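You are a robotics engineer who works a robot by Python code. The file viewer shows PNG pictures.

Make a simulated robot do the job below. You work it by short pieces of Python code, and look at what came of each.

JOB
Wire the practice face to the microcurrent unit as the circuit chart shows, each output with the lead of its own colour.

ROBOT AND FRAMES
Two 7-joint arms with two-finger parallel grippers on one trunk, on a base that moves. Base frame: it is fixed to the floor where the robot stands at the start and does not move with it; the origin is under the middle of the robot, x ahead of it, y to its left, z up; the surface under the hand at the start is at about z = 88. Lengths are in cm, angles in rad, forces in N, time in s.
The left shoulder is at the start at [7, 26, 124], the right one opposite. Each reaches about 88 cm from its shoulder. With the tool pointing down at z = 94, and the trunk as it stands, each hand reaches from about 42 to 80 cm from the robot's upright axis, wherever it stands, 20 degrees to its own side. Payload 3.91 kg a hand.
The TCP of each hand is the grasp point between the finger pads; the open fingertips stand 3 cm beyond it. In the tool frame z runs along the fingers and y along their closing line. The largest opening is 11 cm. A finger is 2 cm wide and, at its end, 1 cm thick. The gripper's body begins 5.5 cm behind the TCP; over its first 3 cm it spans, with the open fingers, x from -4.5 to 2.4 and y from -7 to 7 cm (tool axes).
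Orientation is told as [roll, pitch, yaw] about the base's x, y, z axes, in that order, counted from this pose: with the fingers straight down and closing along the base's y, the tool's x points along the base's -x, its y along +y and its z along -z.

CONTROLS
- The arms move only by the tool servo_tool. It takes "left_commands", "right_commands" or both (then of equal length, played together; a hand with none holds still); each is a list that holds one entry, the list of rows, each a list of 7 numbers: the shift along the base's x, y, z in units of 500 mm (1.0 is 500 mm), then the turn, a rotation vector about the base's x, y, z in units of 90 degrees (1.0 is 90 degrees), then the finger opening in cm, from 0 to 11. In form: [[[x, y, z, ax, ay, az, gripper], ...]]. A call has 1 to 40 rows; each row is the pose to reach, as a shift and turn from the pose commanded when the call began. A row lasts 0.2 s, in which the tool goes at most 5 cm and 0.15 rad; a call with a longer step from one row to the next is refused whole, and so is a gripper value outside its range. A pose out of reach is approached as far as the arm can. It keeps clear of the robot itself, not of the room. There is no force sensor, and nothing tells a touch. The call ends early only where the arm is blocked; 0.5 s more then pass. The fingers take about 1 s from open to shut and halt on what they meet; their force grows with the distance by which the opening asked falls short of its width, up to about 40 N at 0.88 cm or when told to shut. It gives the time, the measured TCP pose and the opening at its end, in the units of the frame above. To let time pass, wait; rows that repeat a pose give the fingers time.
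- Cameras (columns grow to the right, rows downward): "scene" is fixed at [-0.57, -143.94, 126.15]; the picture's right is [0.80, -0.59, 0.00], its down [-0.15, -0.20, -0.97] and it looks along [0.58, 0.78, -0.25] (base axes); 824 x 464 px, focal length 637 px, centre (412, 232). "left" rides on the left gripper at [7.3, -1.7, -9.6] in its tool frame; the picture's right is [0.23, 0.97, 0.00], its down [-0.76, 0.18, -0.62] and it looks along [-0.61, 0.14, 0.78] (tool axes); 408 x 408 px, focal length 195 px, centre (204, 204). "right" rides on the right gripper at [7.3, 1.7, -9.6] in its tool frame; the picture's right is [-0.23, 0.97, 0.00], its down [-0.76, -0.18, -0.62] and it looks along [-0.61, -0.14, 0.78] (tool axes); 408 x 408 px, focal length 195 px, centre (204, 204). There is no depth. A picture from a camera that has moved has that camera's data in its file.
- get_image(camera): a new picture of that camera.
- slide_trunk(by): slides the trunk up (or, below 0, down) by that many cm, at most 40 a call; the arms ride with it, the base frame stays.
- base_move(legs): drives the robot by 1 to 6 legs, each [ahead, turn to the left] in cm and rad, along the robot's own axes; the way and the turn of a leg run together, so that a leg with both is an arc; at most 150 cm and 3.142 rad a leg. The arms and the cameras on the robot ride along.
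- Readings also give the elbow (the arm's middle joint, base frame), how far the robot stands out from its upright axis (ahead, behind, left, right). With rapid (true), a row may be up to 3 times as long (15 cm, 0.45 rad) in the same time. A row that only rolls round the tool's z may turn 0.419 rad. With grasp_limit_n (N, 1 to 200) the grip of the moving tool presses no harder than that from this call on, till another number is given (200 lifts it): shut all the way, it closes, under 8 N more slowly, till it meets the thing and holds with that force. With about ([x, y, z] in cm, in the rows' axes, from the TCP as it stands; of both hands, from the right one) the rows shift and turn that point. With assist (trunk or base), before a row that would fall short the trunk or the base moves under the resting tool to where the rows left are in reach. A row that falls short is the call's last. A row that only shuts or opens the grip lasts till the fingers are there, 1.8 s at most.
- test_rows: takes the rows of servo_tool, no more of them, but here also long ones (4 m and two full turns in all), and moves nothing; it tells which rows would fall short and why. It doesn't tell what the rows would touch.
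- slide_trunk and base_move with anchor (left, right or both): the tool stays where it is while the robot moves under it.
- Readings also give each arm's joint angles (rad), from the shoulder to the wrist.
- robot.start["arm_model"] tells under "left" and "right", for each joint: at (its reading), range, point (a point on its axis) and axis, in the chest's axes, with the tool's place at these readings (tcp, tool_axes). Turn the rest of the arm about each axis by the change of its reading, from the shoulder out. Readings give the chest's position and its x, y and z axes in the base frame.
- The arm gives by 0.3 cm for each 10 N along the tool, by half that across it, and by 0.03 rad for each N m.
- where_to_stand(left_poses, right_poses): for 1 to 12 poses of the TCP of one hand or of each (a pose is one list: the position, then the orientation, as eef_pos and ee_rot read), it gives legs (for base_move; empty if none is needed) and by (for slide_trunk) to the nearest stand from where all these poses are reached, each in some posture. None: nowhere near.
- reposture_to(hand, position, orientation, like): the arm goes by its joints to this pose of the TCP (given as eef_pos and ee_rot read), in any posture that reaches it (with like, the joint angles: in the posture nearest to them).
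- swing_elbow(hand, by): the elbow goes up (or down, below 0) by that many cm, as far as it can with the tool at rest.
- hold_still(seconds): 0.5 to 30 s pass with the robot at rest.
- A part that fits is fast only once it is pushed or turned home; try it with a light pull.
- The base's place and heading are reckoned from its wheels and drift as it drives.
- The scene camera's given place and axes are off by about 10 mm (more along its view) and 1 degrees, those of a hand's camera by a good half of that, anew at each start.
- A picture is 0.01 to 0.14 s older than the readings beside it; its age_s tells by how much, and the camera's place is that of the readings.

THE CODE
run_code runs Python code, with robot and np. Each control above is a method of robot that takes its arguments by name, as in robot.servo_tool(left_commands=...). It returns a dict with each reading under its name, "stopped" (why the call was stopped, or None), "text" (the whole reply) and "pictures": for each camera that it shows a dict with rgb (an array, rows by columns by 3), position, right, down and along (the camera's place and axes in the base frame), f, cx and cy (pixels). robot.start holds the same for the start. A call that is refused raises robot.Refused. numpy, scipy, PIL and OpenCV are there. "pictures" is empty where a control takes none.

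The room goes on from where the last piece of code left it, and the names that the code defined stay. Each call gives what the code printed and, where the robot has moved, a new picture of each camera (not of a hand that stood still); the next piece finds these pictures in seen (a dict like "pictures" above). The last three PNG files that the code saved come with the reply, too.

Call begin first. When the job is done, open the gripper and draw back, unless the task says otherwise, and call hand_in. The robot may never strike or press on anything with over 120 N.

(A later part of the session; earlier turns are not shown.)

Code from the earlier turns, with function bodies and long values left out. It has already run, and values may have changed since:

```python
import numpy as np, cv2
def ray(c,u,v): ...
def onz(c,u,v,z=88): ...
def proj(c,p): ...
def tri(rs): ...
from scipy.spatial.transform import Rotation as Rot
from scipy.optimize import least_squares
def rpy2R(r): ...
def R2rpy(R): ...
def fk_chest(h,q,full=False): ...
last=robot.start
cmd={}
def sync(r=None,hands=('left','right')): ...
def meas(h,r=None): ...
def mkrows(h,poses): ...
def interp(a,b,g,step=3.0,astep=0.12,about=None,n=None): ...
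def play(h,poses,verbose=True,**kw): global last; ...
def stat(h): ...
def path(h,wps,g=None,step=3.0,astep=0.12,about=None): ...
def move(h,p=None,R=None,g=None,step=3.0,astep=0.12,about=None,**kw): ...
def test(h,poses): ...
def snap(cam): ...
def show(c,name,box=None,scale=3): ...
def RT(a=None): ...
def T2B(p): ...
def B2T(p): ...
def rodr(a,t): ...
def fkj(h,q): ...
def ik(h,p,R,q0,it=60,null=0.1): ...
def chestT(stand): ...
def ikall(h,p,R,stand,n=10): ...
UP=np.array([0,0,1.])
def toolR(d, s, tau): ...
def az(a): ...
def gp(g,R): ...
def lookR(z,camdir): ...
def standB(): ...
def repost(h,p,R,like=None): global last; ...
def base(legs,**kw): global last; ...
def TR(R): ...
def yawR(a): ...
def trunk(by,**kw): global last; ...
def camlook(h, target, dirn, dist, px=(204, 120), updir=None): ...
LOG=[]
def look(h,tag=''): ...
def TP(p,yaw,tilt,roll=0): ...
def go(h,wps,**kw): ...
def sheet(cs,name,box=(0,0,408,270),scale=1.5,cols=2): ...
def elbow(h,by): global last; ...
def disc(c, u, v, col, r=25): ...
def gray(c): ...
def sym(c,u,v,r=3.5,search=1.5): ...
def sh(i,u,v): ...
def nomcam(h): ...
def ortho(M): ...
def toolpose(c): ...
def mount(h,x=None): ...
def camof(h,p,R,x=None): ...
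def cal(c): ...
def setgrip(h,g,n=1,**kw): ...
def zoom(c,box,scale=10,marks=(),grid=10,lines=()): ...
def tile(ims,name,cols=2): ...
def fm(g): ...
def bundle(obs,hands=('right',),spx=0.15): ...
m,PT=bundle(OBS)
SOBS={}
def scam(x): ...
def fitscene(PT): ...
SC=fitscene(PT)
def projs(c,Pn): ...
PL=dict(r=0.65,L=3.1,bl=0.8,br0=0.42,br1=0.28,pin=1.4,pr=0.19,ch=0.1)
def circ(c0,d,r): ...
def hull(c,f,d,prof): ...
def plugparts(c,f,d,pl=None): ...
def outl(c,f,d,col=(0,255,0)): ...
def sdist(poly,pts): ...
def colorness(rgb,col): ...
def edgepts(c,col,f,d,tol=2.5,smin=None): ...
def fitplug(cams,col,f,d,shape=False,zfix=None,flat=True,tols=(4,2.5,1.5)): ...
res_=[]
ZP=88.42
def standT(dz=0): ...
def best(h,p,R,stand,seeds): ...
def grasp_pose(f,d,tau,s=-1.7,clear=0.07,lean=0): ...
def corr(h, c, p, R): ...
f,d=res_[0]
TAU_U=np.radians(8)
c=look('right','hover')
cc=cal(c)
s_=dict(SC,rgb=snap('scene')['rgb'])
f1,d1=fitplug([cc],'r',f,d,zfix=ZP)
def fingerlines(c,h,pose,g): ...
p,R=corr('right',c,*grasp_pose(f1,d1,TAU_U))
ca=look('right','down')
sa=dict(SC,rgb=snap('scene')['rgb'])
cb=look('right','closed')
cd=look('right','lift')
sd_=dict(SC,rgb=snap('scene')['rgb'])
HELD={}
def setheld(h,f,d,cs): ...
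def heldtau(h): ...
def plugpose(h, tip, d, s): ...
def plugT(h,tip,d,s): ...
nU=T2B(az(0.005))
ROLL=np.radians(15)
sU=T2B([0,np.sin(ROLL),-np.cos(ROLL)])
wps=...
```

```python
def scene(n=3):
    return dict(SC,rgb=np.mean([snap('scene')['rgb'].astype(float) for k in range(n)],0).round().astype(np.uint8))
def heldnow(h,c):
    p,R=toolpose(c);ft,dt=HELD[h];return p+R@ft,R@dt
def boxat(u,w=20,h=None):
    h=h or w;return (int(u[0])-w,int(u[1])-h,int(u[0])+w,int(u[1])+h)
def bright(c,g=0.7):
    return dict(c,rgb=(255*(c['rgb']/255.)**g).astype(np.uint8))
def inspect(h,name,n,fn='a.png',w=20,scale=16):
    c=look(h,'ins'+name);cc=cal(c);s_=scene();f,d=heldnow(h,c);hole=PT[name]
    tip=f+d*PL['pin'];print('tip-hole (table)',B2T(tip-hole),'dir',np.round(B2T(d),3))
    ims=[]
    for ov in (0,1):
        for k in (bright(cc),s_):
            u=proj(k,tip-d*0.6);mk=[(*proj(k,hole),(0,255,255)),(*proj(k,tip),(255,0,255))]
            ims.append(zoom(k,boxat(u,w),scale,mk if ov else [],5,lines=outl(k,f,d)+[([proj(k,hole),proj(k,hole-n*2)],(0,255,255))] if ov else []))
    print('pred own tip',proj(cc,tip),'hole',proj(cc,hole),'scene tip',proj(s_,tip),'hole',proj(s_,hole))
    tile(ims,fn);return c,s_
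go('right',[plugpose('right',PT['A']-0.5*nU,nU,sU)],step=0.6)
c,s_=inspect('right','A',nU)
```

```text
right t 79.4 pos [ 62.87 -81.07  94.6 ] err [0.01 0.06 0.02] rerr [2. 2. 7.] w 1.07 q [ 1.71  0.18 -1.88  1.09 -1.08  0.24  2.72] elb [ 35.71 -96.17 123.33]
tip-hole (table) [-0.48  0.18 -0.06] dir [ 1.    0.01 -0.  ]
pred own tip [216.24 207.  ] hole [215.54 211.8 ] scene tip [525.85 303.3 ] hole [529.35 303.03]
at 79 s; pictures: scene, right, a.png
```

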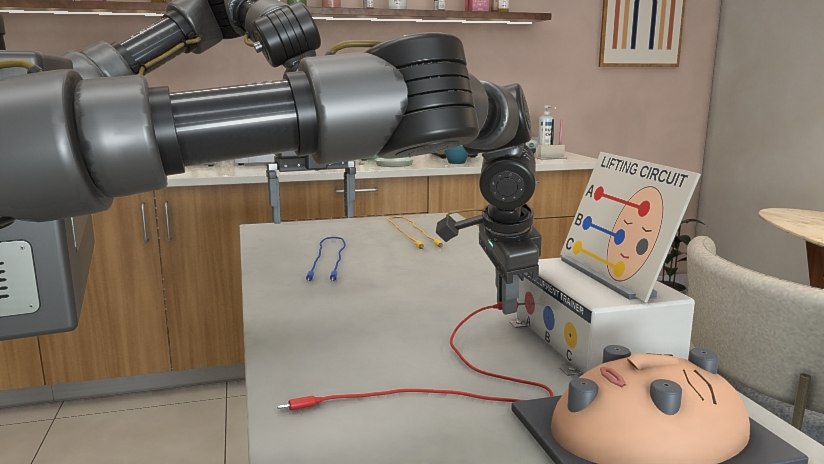

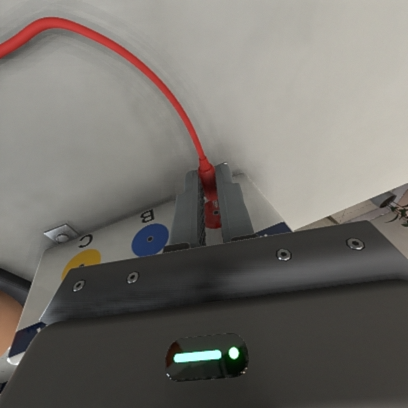

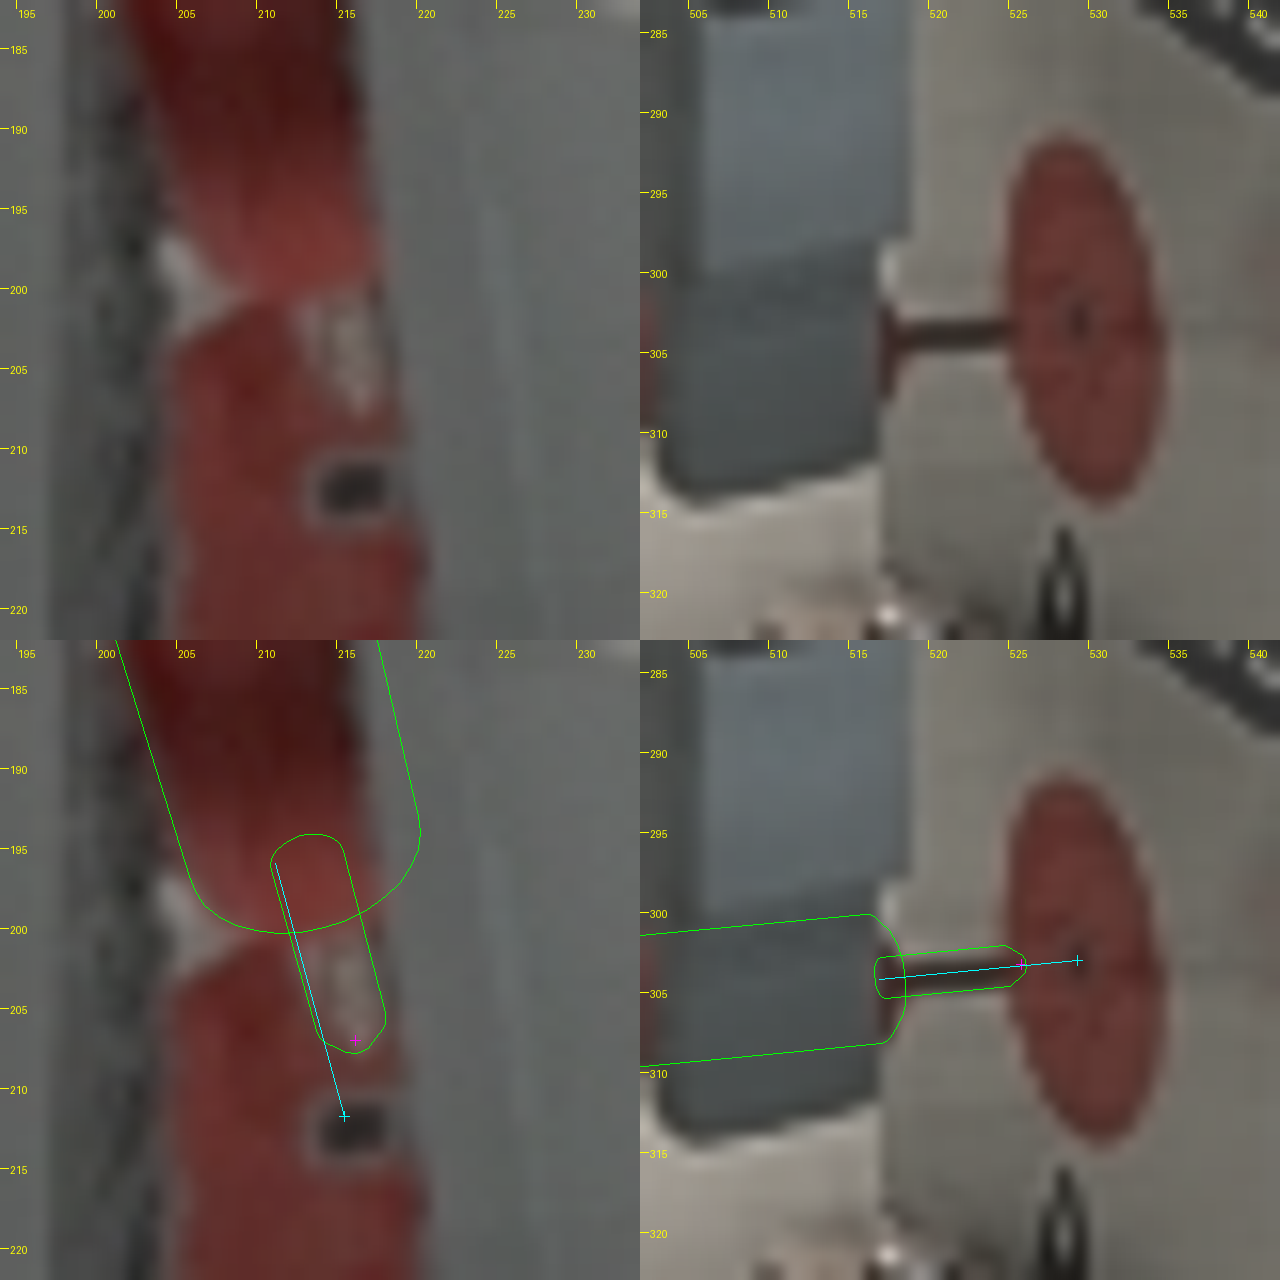

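```python
def solve(h,name,c,own_tip,own_hole,sc_axis=None,sc_tip=None,other=None):
    cc=cal(c);f,d=heldnow(h,c);hole=PT[name];tip=f+d*PL['pin']
    so=SOBS[name]-proj(SC,hole)
    def res(x):
        t=tip+x;r=[x/0.15]
        if own_tip is not None: r.append((proj(cc,t)-proj(cc,hole)-(np.array(own_tip)-own_hole))/0.4)
        if sc_tip is not None: r.append((proj(SC,t)+so-sc_tip)/0.5)
        if sc_axis is not None:
            a=proj(SC,t)+so;b=proj(SC,t-d)+so;e=(b-a)/np.linalg.norm(b-a);q=np.array(sc_axis)-a
            r.append([(e[0]*q[1]-e[1]*q[0])/0.25])
        if other is not None:
            k,ut,uh=other;r.append((proj(k,t)-proj(k,hole)-(np.array(ut)-uh))/0.4)
        return np.concatenate(r)
    x=least_squares(res,np.zeros(3)).x;off=tip+x-hole
    print('solved tip-hole (table)',np.round(B2T(off),3),'adj',B2T(x));return off
def shift(h,dv,**kw): return move(h,cmd[h][0]+np.array(dv,float),**kw)
off=solve('right','A',c,(216.0,207.2),(216.1,212.6),sc_axis=(521,303.95))
shift('right',-off-0.25*nU,step=0.2)
c,s_=inspect('right','A',nU)
```

```text
solved tip-hole (table) [-0.57  0.13 -0.07] adj [-0.09 -0.05 -0.01]
right t 79.9 pos [ 63.12 -81.25  94.59] err [ 0.01  0.11 -0.07] rerr [4. 3. 1.] w 1.07 q [ 1.71  0.18 -1.88  1.07 -1.07  0.25  2.71] elb [ 35.54 -95.8  123.19]
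tip-hole (table) [-0.16  0.   -0.09] dir [ 1.    0.01 -0.01]
pred own tip [216.24 207.  ] hole [216.86 208.89] scene tip [528.31 303.66] hole [529.35 303.03]
at 80 s; pictures: scene, right, a.png
```

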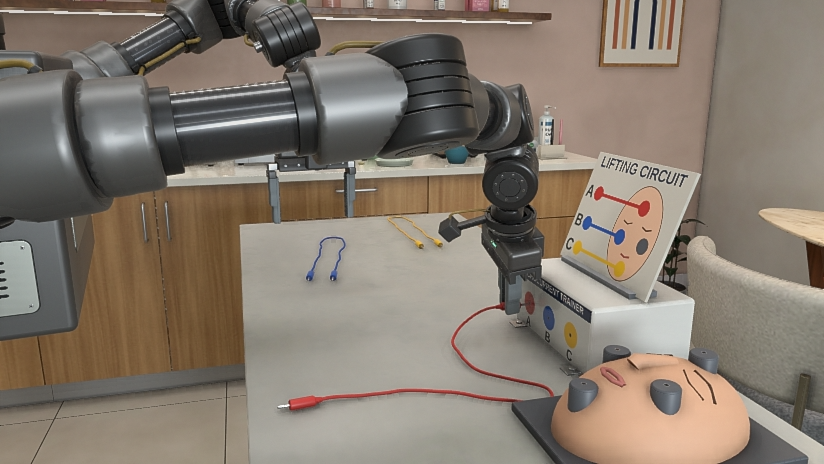

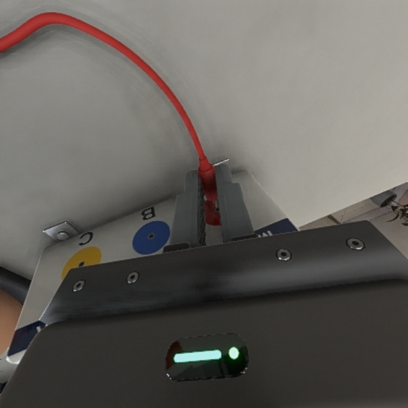

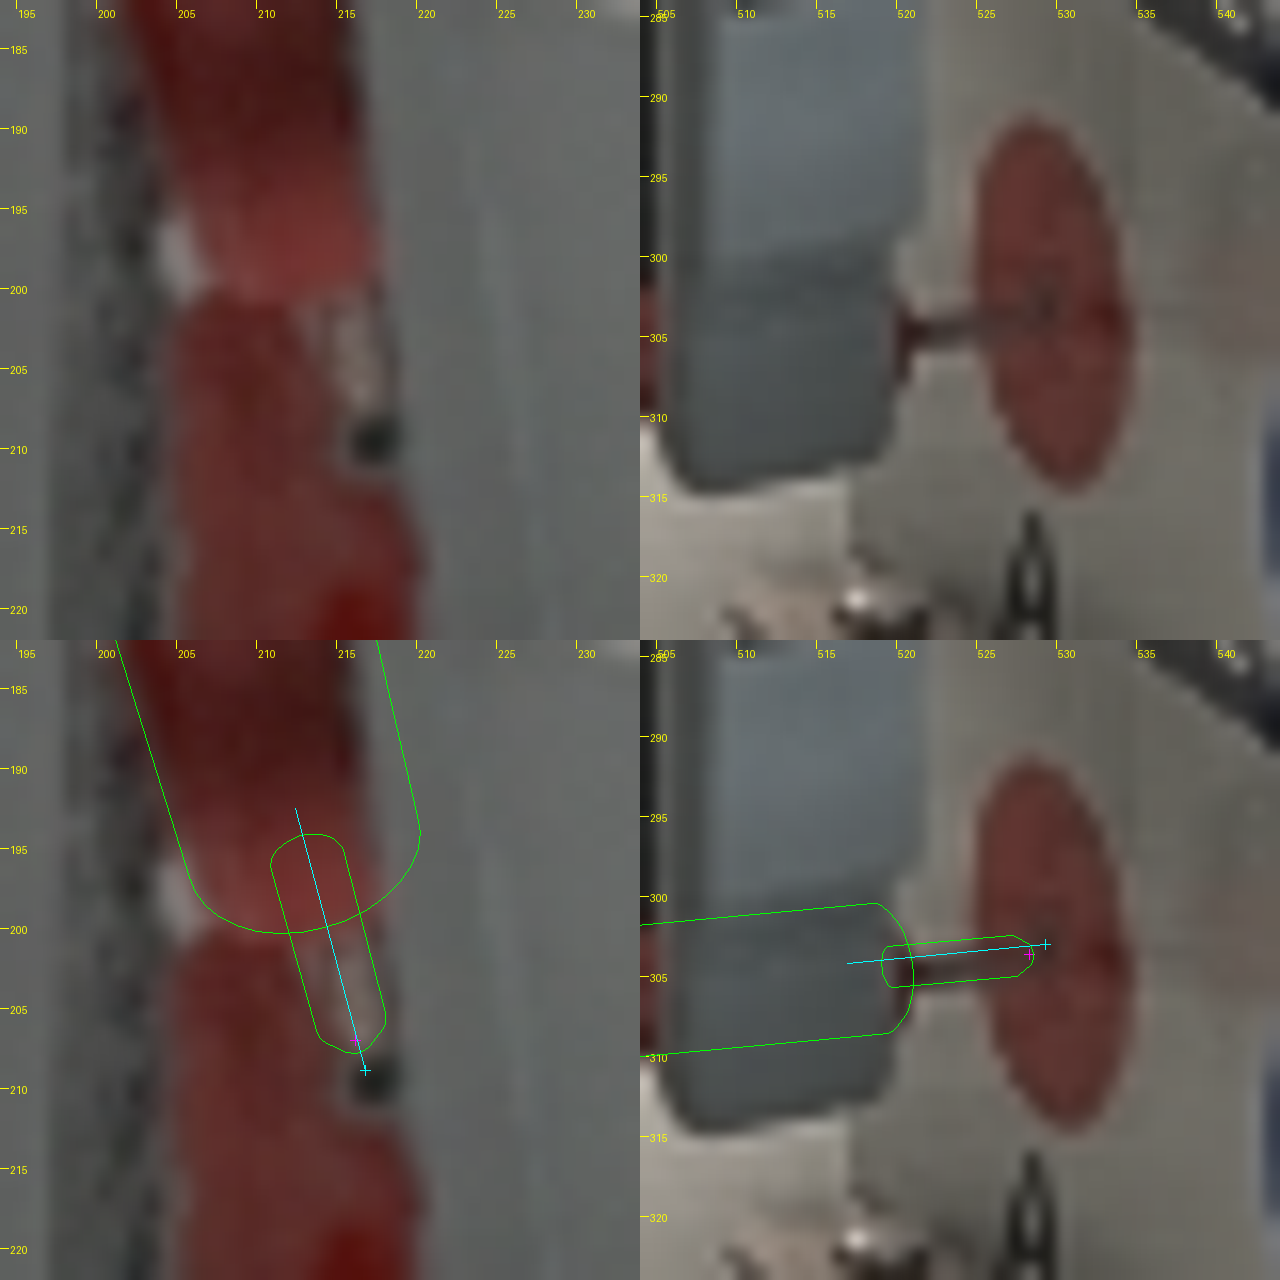

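```python
def darkline(c,u0,u1,v0,v1):
    g=c['rgb'].astype(float)[v0:v1,u0:u1,1].mean(1); w=np.maximum((g[0]+g[-1])/2-g,0)**1.5
    return (u0+u1)/2,(w*(np.arange(v0,v1)+.5)).sum()/w.sum()
ax_=darkline(s_,522,524,301,309);print(ax_)
off=solve('right','A',c,(216.1,207.2),(217.3,209.3),sc_axis=ax_)
lat=off-nU*(off@nU)
shift('right',-lat,step=0.2)
c,s_=inspect('right','A',nU)
print(darkline(s_,522,524,300,308))
```

```text
(523.0, np.float64(304.73463504746286))
solved tip-hole (table) [-0.14 -0.03 -0.15] adj [ 0.02 -0.03 -0.07]
right t 80.4 pos [ 63.17 -81.26  94.73] err [ 0.05  0.08 -0.08] rerr [1. 4. 5.] w 1.07 q [ 1.71  0.18 -1.88  1.07 -1.08  0.26  2.71] elb [ 35.45 -95.97 123.48]
tip-hole (table) [-0.16  0.04 -0.03] dir [ 1.    0.01 -0.01]
pred own tip [216.24 207.  ] hole [216.28 208.58] scene tip [528.26 303.24] hole [529.35 303.03]
(523.0, np.float64(303.9819264794772))
at 80 s; pictures: scene, a.png
```

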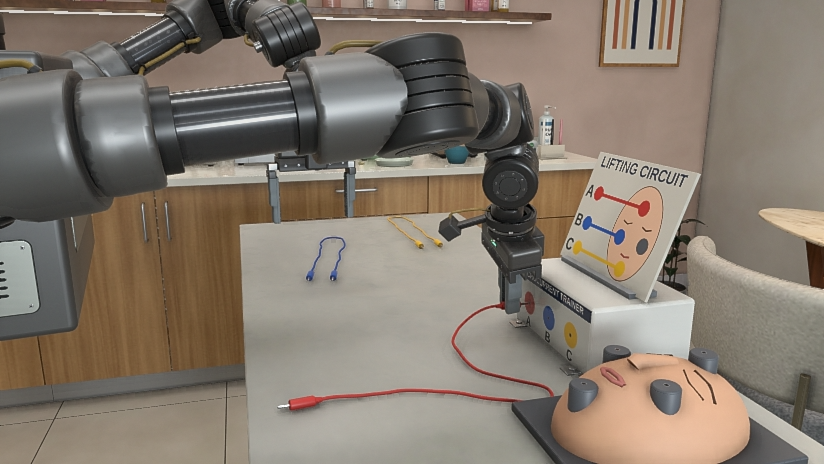

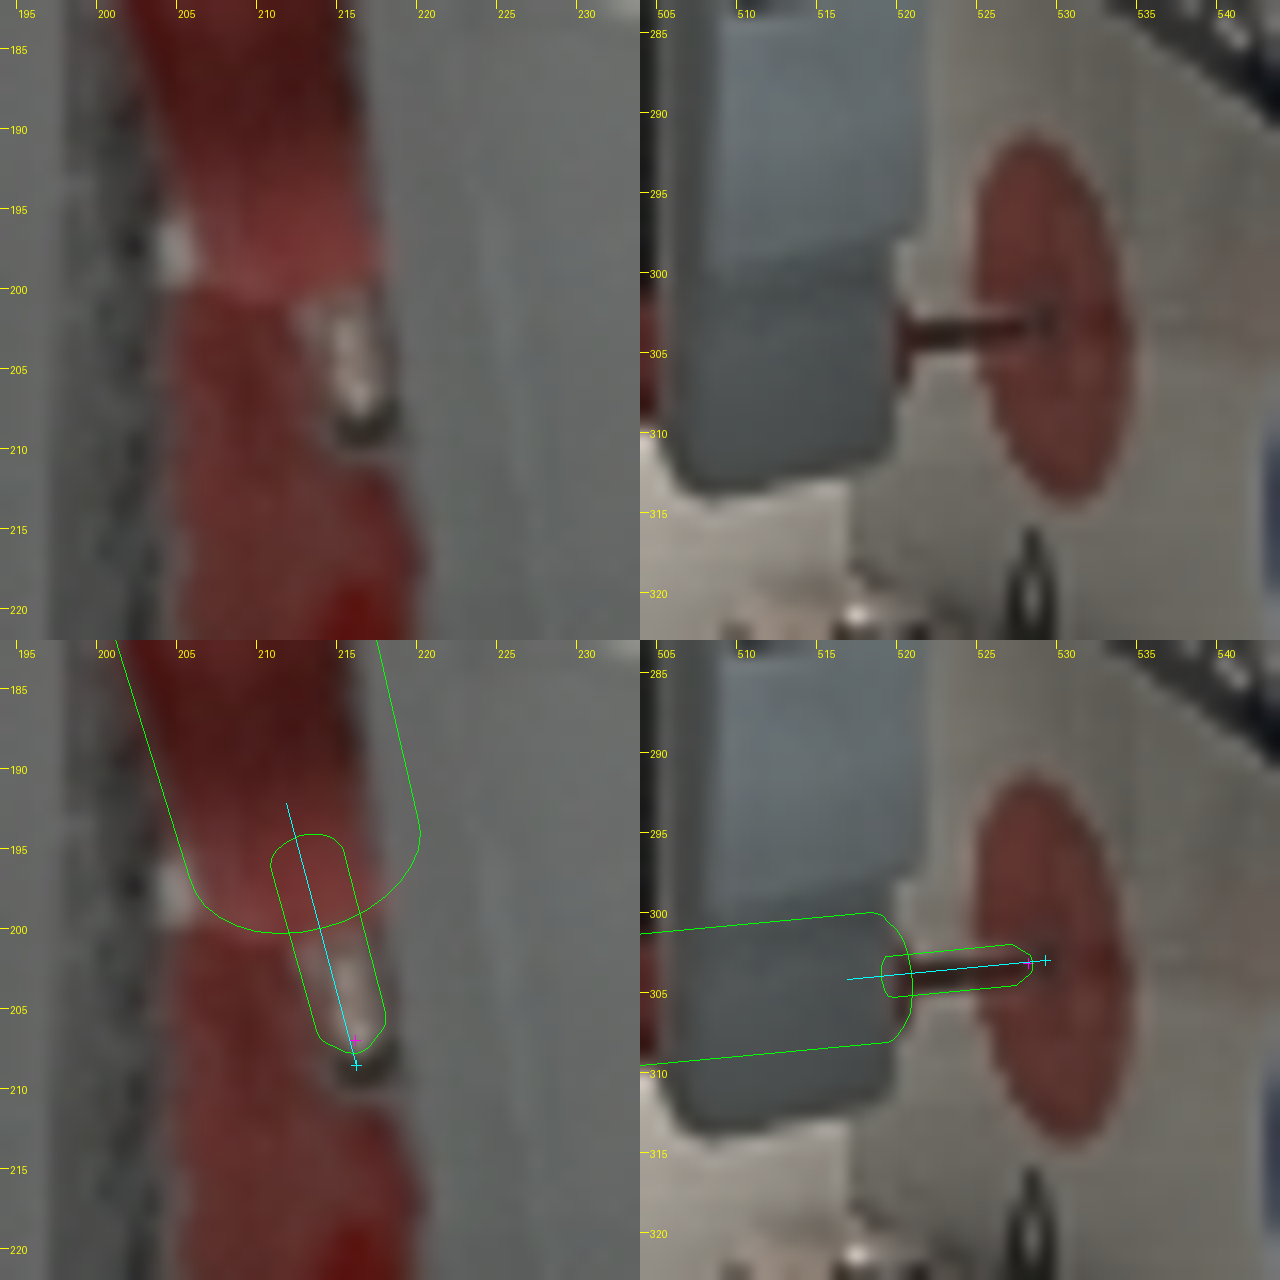

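```python
def push(h,name,n,dists,step=0.15,maxlag=0.35):
    cs=[]
    for dd in dists:
        ok=shift(h,n*dd,step=step,verbose=False)
        c=look(h,'push'+name);f,d=heldnow(h,c);pe,Re=toolpose(c)
        e=pe-cmd[h][0]-E0[0];depth=(f+d*PL['pin']-PT[name])@n
        print('cmd +%.2f depth %.2f lag %.2f'%(dd,depth,-e@n),'lat',B2T(e-n*(e@n)),'rot',np.round(B2T(Rot.from_matrix(Re@cmd[h][1].T).as_rotvec()-E0[1])*1000),'w',last[h+'_gripper_width'])
        cs.append((c,scene(2)))
        if not ok or -e@n>maxlag: print('halt');break
    return cs
def seterr(h,cs):
    global E0
    E0=(np.mean([toolpose(c)[0]-c['cmd'][h][0] for c in cs],0),np.mean([Rot.from_matrix(toolpose(c)[1]@c['cmd'][h][1].T).as_rotvec() for c in cs],0))
def pushsheet(cs,name,fn='a.png',w=22,scale=8):
    cs=cs[-4:]
    tile([zoom(bright(c),boxat((210 if c['cam']=='right' else 200,195),w+3),scale-1,grid=10) for c,s in cs]+[zoom(bright(s),boxat(SOBS[name]+([-8,0] if name in 'ABC' else [0,-10]),w),scale,grid=10) for c,s in cs],fn,len(cs))
seterr('right',LOG[-3:])
cs=push('right','A',nU,[0.3,0.25,0.25])
pushsheet(cs,'A')
```

```text
cmd +0.30 depth 0.11 lag 0.03 lat [-0.    0.04  0.  ] rot [ 0.  1. -1.] w 1.07
cmd +0.25 depth 0.41 lag -0.02 lat [-0.    0.05 -0.05] rot [0. 3. 1.] w 1.07
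cmd +0.25 depth 0.51 lag 0.13 lat [-0.    0.11 -0.09] rot [-2.  2. -7.] w 1.07
at 83 s; pictures: scene, right, a.png
```

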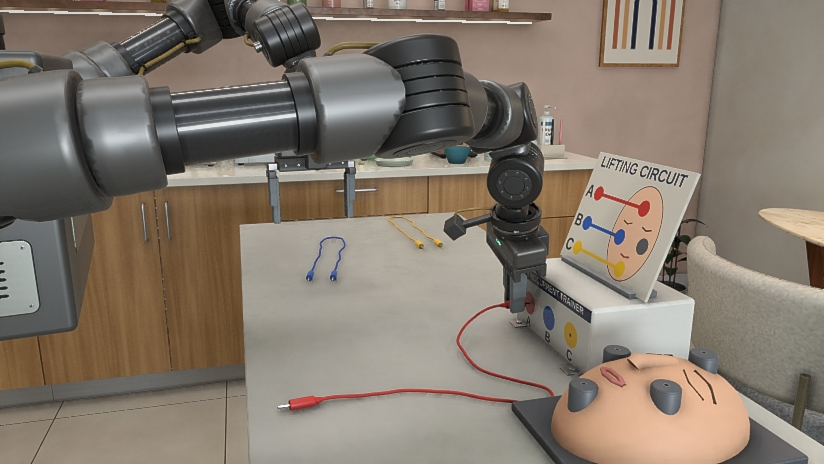

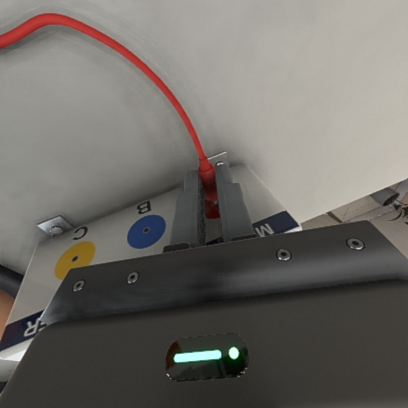

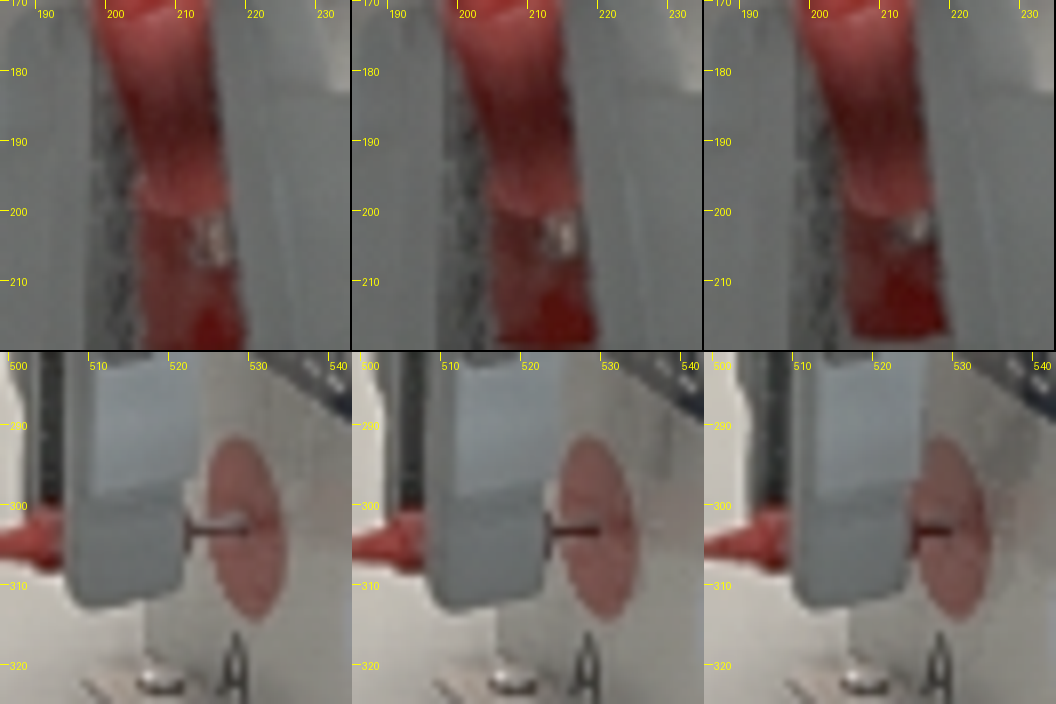

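```python
cs=push('right','A',nU,[0.25,0.25,0.2,0.15,0.15],maxlag=0.4)
pushsheet(cs,'A')
```

```text
cmd +0.25 depth 0.72 lag 0.17 lat [-0.    0.04 -0.08] rot [-3.  4. -5.] w 1.06
cmd +0.25 depth 0.83 lag 0.30 lat [-0.    0.14 -0.1 ] rot [-2.  6. -3.] w 1.06
cmd +0.20 depth 0.92 lag 0.40 lat [-0.    0.03 -0.04] rot [-3.  8. -4.] w 1.06
halt
at 85 s; pictures: scene, right, a.png
```

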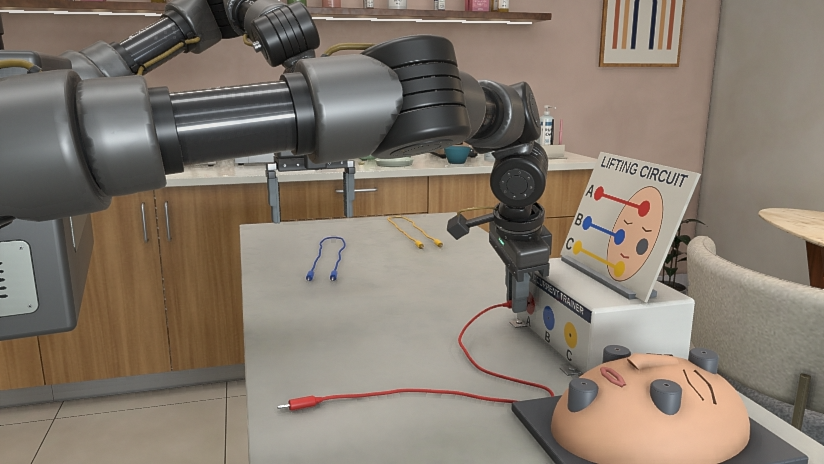

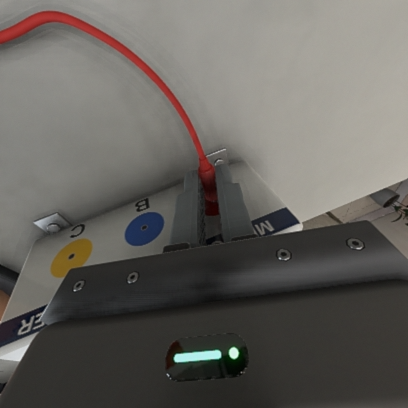

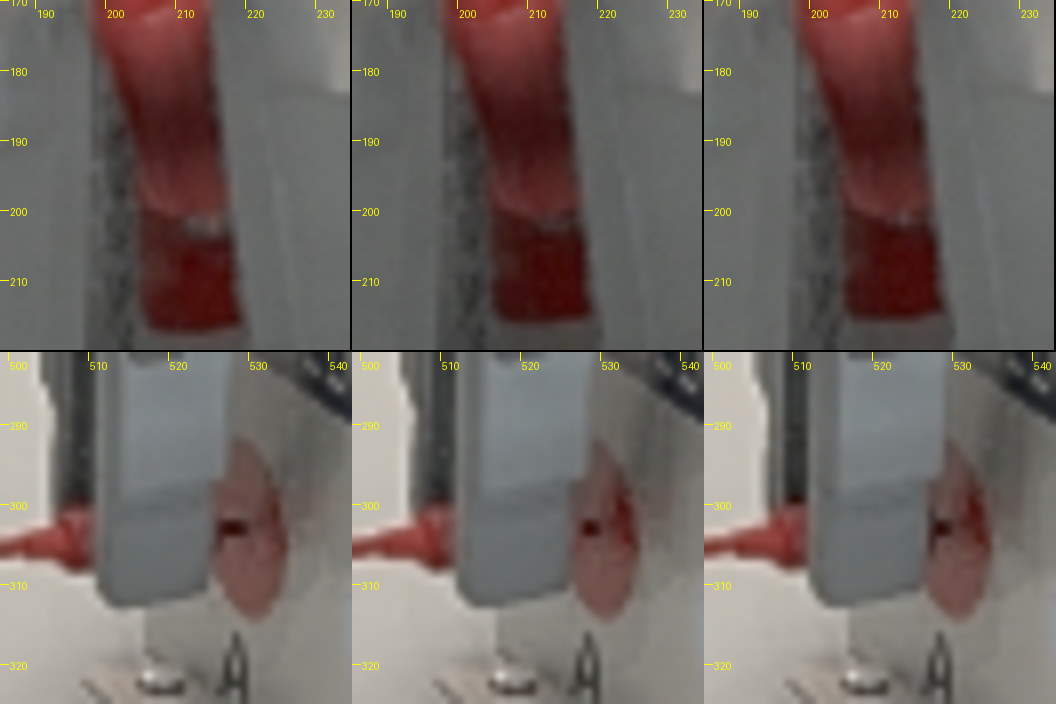

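```python
shift('right',T2B([0,0.05,-0.06]),verbose=False)
cs=push('right','A',nU,[0.0,0.15,0.15,0.15],maxlag=0.65)
pushsheet(cs,'A')
```

```text
cmd +0.00 depth 0.95 lag 0.38 lat [ 0.   -0.01  0.02] rot [-3.  7. -4.] w 1.06
cmd +0.15 depth 1.21 lag 0.28 lat [-0.    0.07 -0.07] rot [-3.  5. -6.] w 1.06
cmd +0.15 depth 1.40 lag 0.22 lat [-0.    0.05  0.01] rot [-3.  7. -6.] w 1.06
cmd +0.15 depth 1.37 lag 0.41 lat [-0.    0.    0.03] rot [-2.  6. -5.] w 1.06
at 89 s; pictures: scene, right, a.png
```

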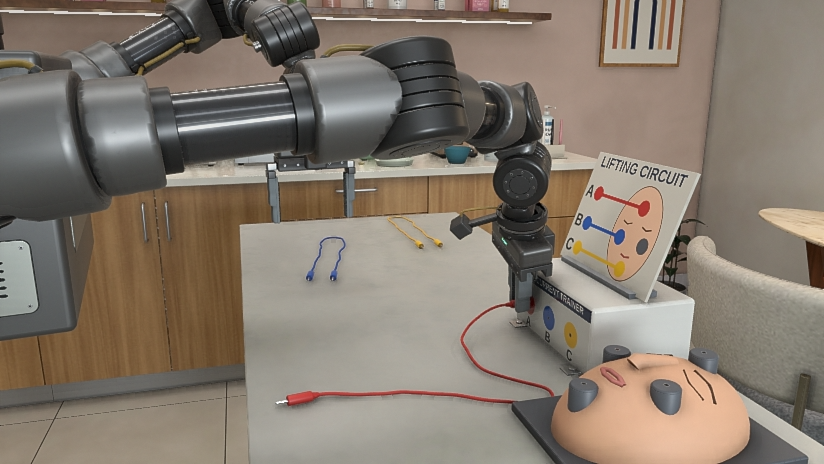

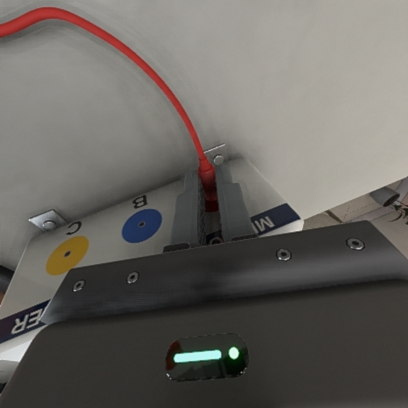

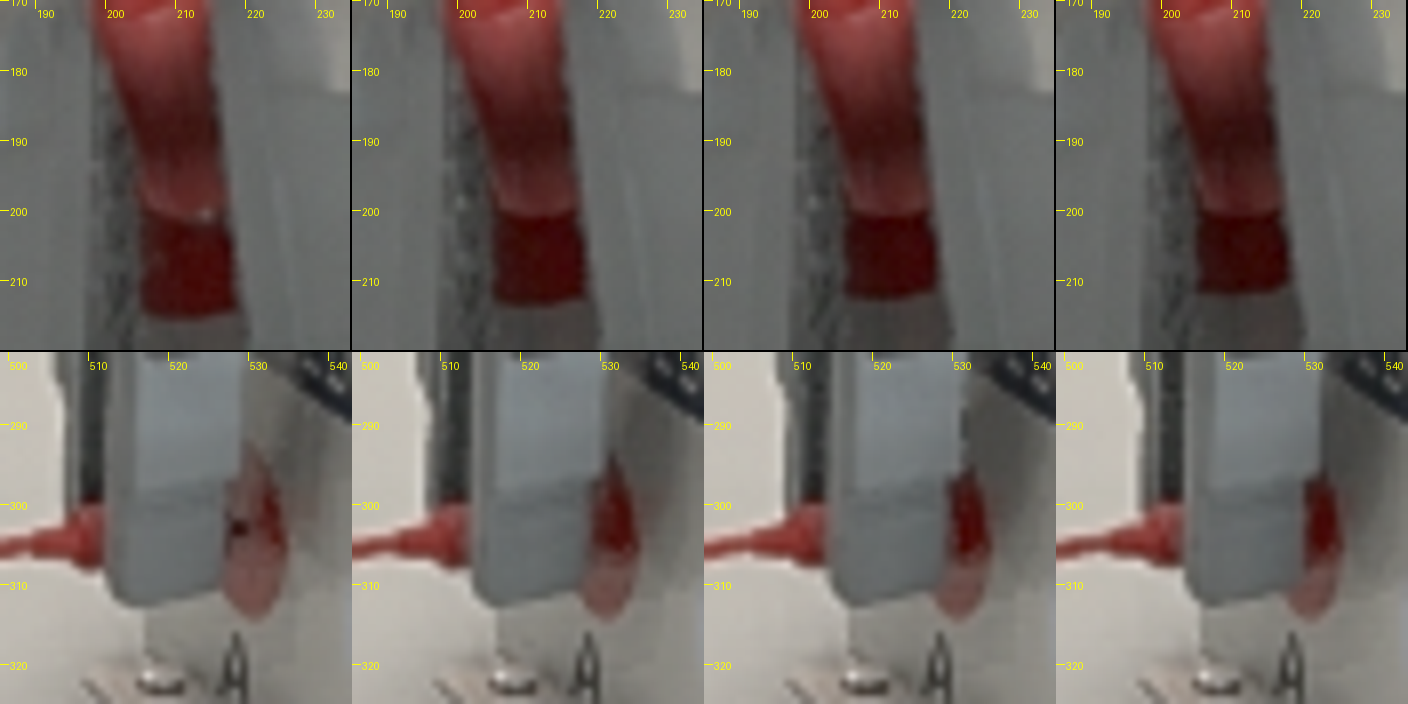

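```python
def track(c,name):
    u=proj(cal(c),PT[name]);return sym(c,*u,r=3.5,search=1.5)[0]
for c,_ in cs: print(track(c,'C'),track(c,'B'))
cs2=push('right','A',nU,[0.12,-0.3,-0.22,-0.1,0.45,-0.33],maxlag=0.7)
for c,_ in cs2: print(track(c,'C'),track(c,'B'))
```

```text
[ 71.25 256.23] [144.11 227.24]
[ 69.38 254.93] [142.68 225.78]
[ 68.21 254.28] [142.15 224.92]
[ 67.5  253.94] [141.66 224.41]
cmd +0.12 depth 1.37 lag 0.53 lat [-0.    0.    0.03] rot [-3.  7. -4.] w 1.06
cmd +-0.30 depth 1.41 lag 0.21 lat [ 0.   -0.02  0.  ] rot [-2.  1. -5.] w 1.06
cmd +-0.22 depth 1.40 lag 0.00 lat [-0.    0.04  0.02] rot [-1. -2. -8.] w 1.06
cmd +-0.10 depth 1.37 lag -0.06 lat [ 0.   -0.01  0.03] rot [-0. -5. -7.] w 1.06
cmd +0.45 depth 1.38 lag 0.35 lat [ 0.   -0.03  0.02] rot [-5.  5. -4.] w 1.06
cmd +-0.33 depth 1.41 lag 0.01 lat [-0.    0.03 -0.04] rot [-2. -2. -8.] w 1.06
[ 67.43 253.86] [141.66 224.34]
[ 67.37 254.05] [141.65 224.46]
[ 67.52 254.29] [141.69 224.61]
[ 67.61 254.5 ] [141.72 224.79]
[ 67.46 253.76] [141.66 224.28]
[ 67.66 254.28] [141.72 224.63]
at 92 s; pictures: scene
```

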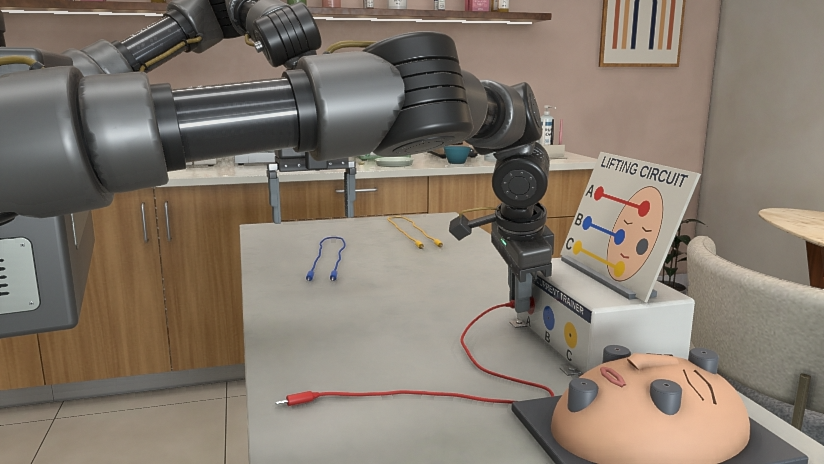

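```python
setgrip('right',1.6);setgrip('right',3.0)
p,R=cmd['right']
go('right',[(p-R[:,2]*2.5-nU*0.3,R),(p-R[:,2]*6-nU*4,R)],step=1.0)
c=look('right','after');s_=scene();cc=cal(c)
tile([zoom(bright(cc),boxat(proj(cc,PT['A']-nU*1.5),30),10,lines=outl(cc,PT['A'],nU)),zoom(s_,boxat(SOBS['A']-[10,0],30),10,lines=outl(s_,PT['A'],nU)),zoom(bright(cc),boxat(proj(cc,PT['A']-nU*1.5),30),10),zoom(s_,boxat(SOBS['A']-[10,0],30),10)],'a.png')
```

```text
right t 93.1 pos [ 64.6  -81.65  94.74] err [-0.    0.2  -0.01] rerr [-0.  1. -4.] w 1.59 q [ 1.71  0.13 -1.93  0.96 -1.06  0.31  2.67] elb [ 36.17 -94.26 123.41]
right t 93.9 pos [ 64.62 -81.66  94.72] err [ 0.02  0.19 -0.03] rerr [-0.  1. -4.] w 2.97 q [ 1.71  0.13 -1.93  0.96 -1.06  0.31  2.67] elb [ 36.17 -94.26 123.41]
right t 96.2 pos [ 59.53 -81.46 100.32] err [ 0.02  0.08 -0.16] rerr [-1.  0. -4.] w 2.97 q [ 1.82  0.27 -1.83  1.32 -1.15  0.23  2.85] elb [ 33.54 -99.13 127.63]
at 96 s; pictures: scene, right, a.png
```

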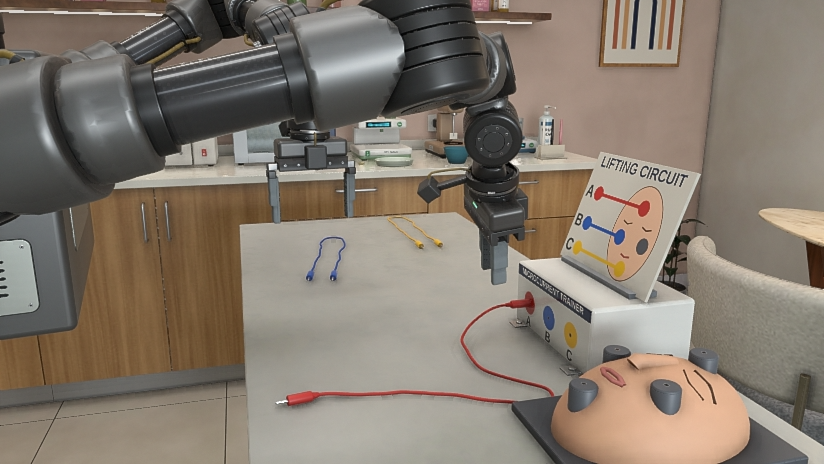

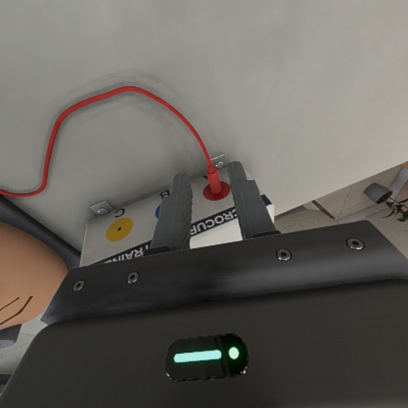

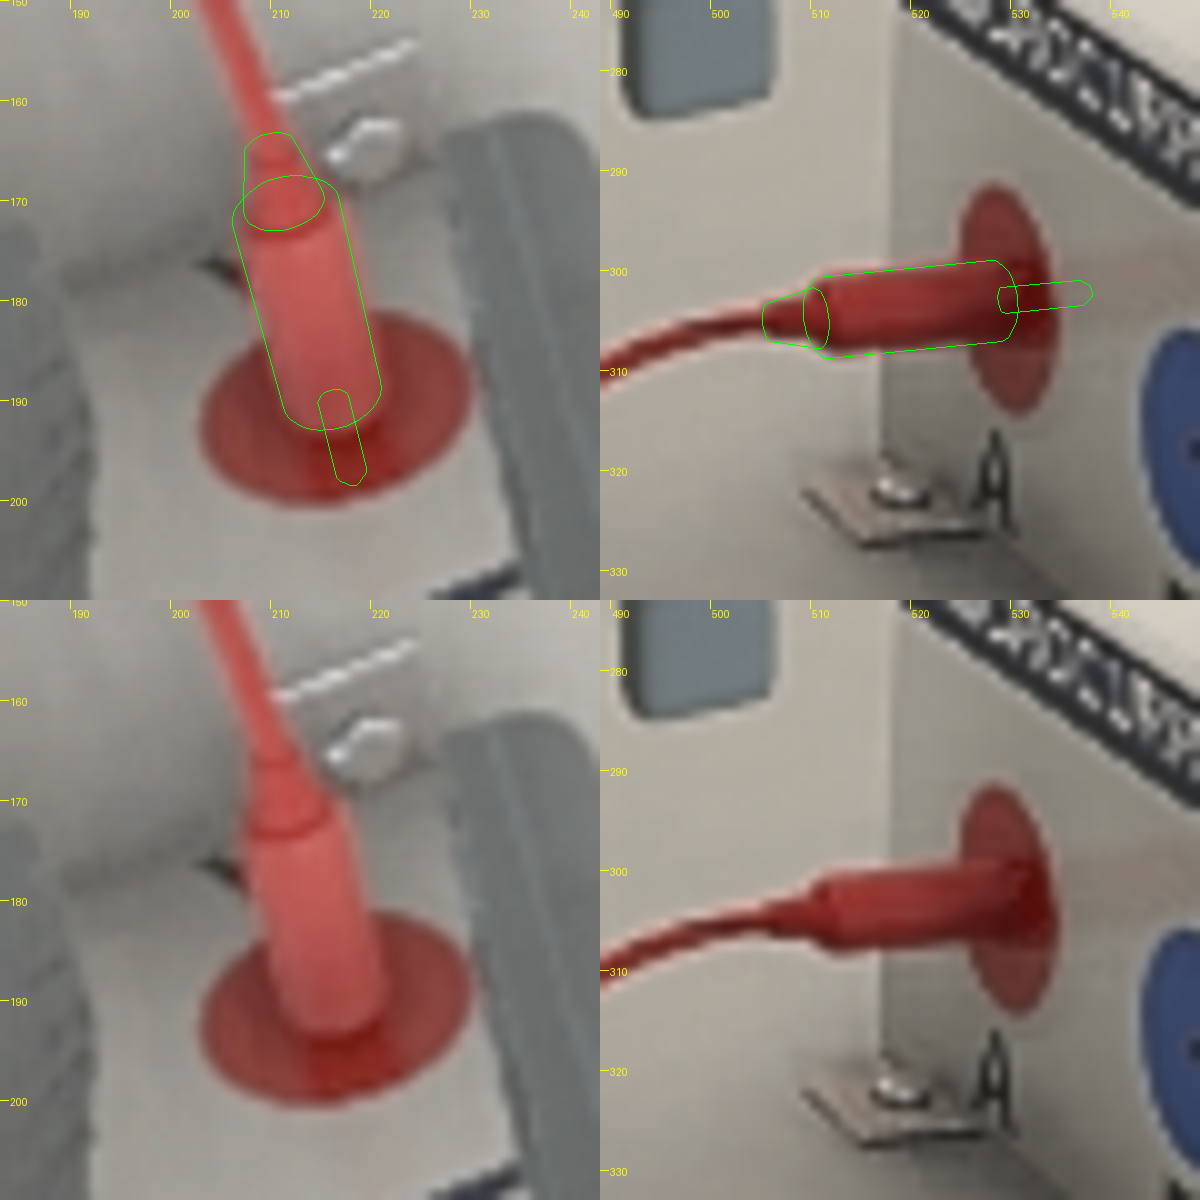

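```python
TAU_F=np.radians(24)
s_=scene()
f0=onz(SC,288,401,ZP);b0=onz(SC,311,396.5,ZP);d0=(f0-b0)/np.linalg.norm(f0-b0)
f,d=fitplug([s_],'r',f0,d0,zfix=ZP)
p,R=grasp_pose(f,d,TAU_F)
go('right',[TP([78,-52,103],0.8,0.1),TP([66,-58,102],2.0,0.2),(p+[0,0,7],R),(p+[0,0,2.5],R)],astep=0.13)
c=look('right','hover');cc=cal(c);s_=scene()
f1,d1=fitplug([cc],'r',f,d,zfix=ZP)
f2,d2=fitplug([cc,s_],'r',f,d,flat=False)
tile([zoom(cc,(160,120,250,210),7,lines=outl(cc,f1,d1)),zoom(s_,(255,340,345,430),7,lines=outl(s_,f1,d1)+fingerlines(s_,'right',toolpose(c),2.95))],'a.png')
```

```text
plug [ 55.32 -65.99  88.42] az -2.981 el 0.0 rms 0.27 
NOT MOVED: right hand would fall short: row 27 (row 27: joint 3, 4, 7 at its end (1 is at the shoulder); short by 0.6 cm and 3.578 rad; another posture of the arm reaches the last pose; with assist the robot looks for a place from which the rows are in reach)
plug [ 55.1  -65.84  88.42] az -2.984 el -0.0 rms 0.8 
plug [ 55.33 -65.67  88.24] az -2.985 el -0.012 rms 0.48
at 96 s; pictures: scene, a.png
```

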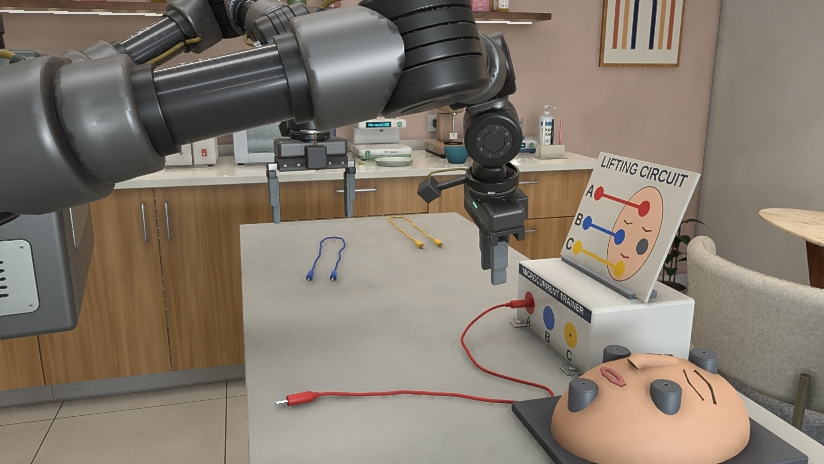

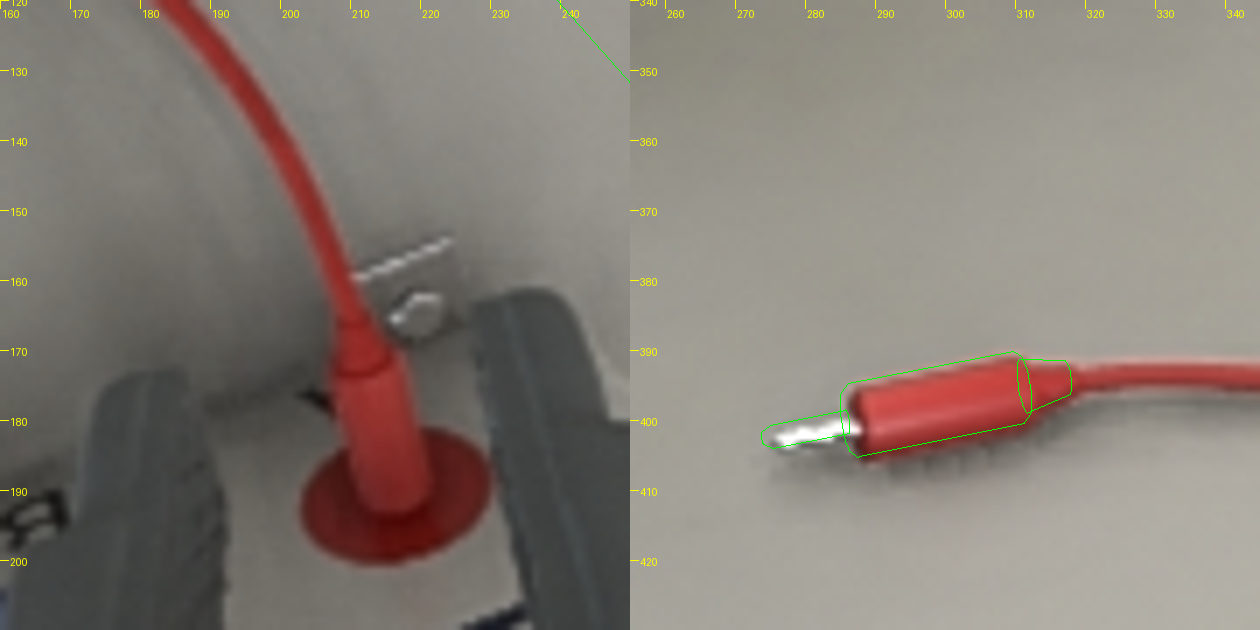

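```python
_go=go
def go(h,wps,**kw):
    if not _go(h,wps,**kw): raise RuntimeError('move failed')
    return True
f,d=fitplug([s_],'r',f0,d0,zfix=ZP)
p,R=grasp_pose(f,d,TAU_F)
go('right',[TP([78,-52,103],0.8,0.1),TP([66,-58,102],2.0,0.2)],astep=0.13)
go('right',[(p+[0,0,7],R),(p+[0,0,2.5],R)],astep=0.13)
c=look('right','hover');cc=cal(c);s_=scene()
f1,d1=fitplug([cc],'r',f,d,zfix=ZP)
f2,d2=fitplug([cc,s_],'r',f,d,flat=False)
tile([zoom(cc,(160,120,250,210),7,lines=outl(cc,f1,d1)),zoom(s_,(255,340,345,430),7,lines=outl(s_,f1,d1)+fingerlines(s_,'right',toolpose(c),2.95))],'a.png')
```

```text
plug [ 55.32 -65.99  88.42] az -2.98 el 0.0 rms 0.27 
right t 99.9 pos [ 40.65 -77.92 101.9 ] err [ 0.17  0.06 -0.1 ] rerr [ 4.  2. -1.] w 2.97 q [ 2.04  0.41 -1.93  2.03 -1.02  0.36  1.39] elb [  28.5  -103.22  133.88]
right t 103.0 pos [ 30.05 -81.99  93.45] err [-0.02  0.08 -0.09] rerr [-5.  0. -2.] w 2.97 q [ 1.93  0.38 -2.14  2.13 -1.    0.49  0.1 ] elb [  30.61 -103.11  130.46]
plug [ 55.08 -66.01  88.42] az -2.98 el -0.0 rms 0.34 
plug [ 55.05 -66.01  88.36] az -2.984 el -0.018 rms 0.33
at 103 s; pictures: scene, right, a.png
```

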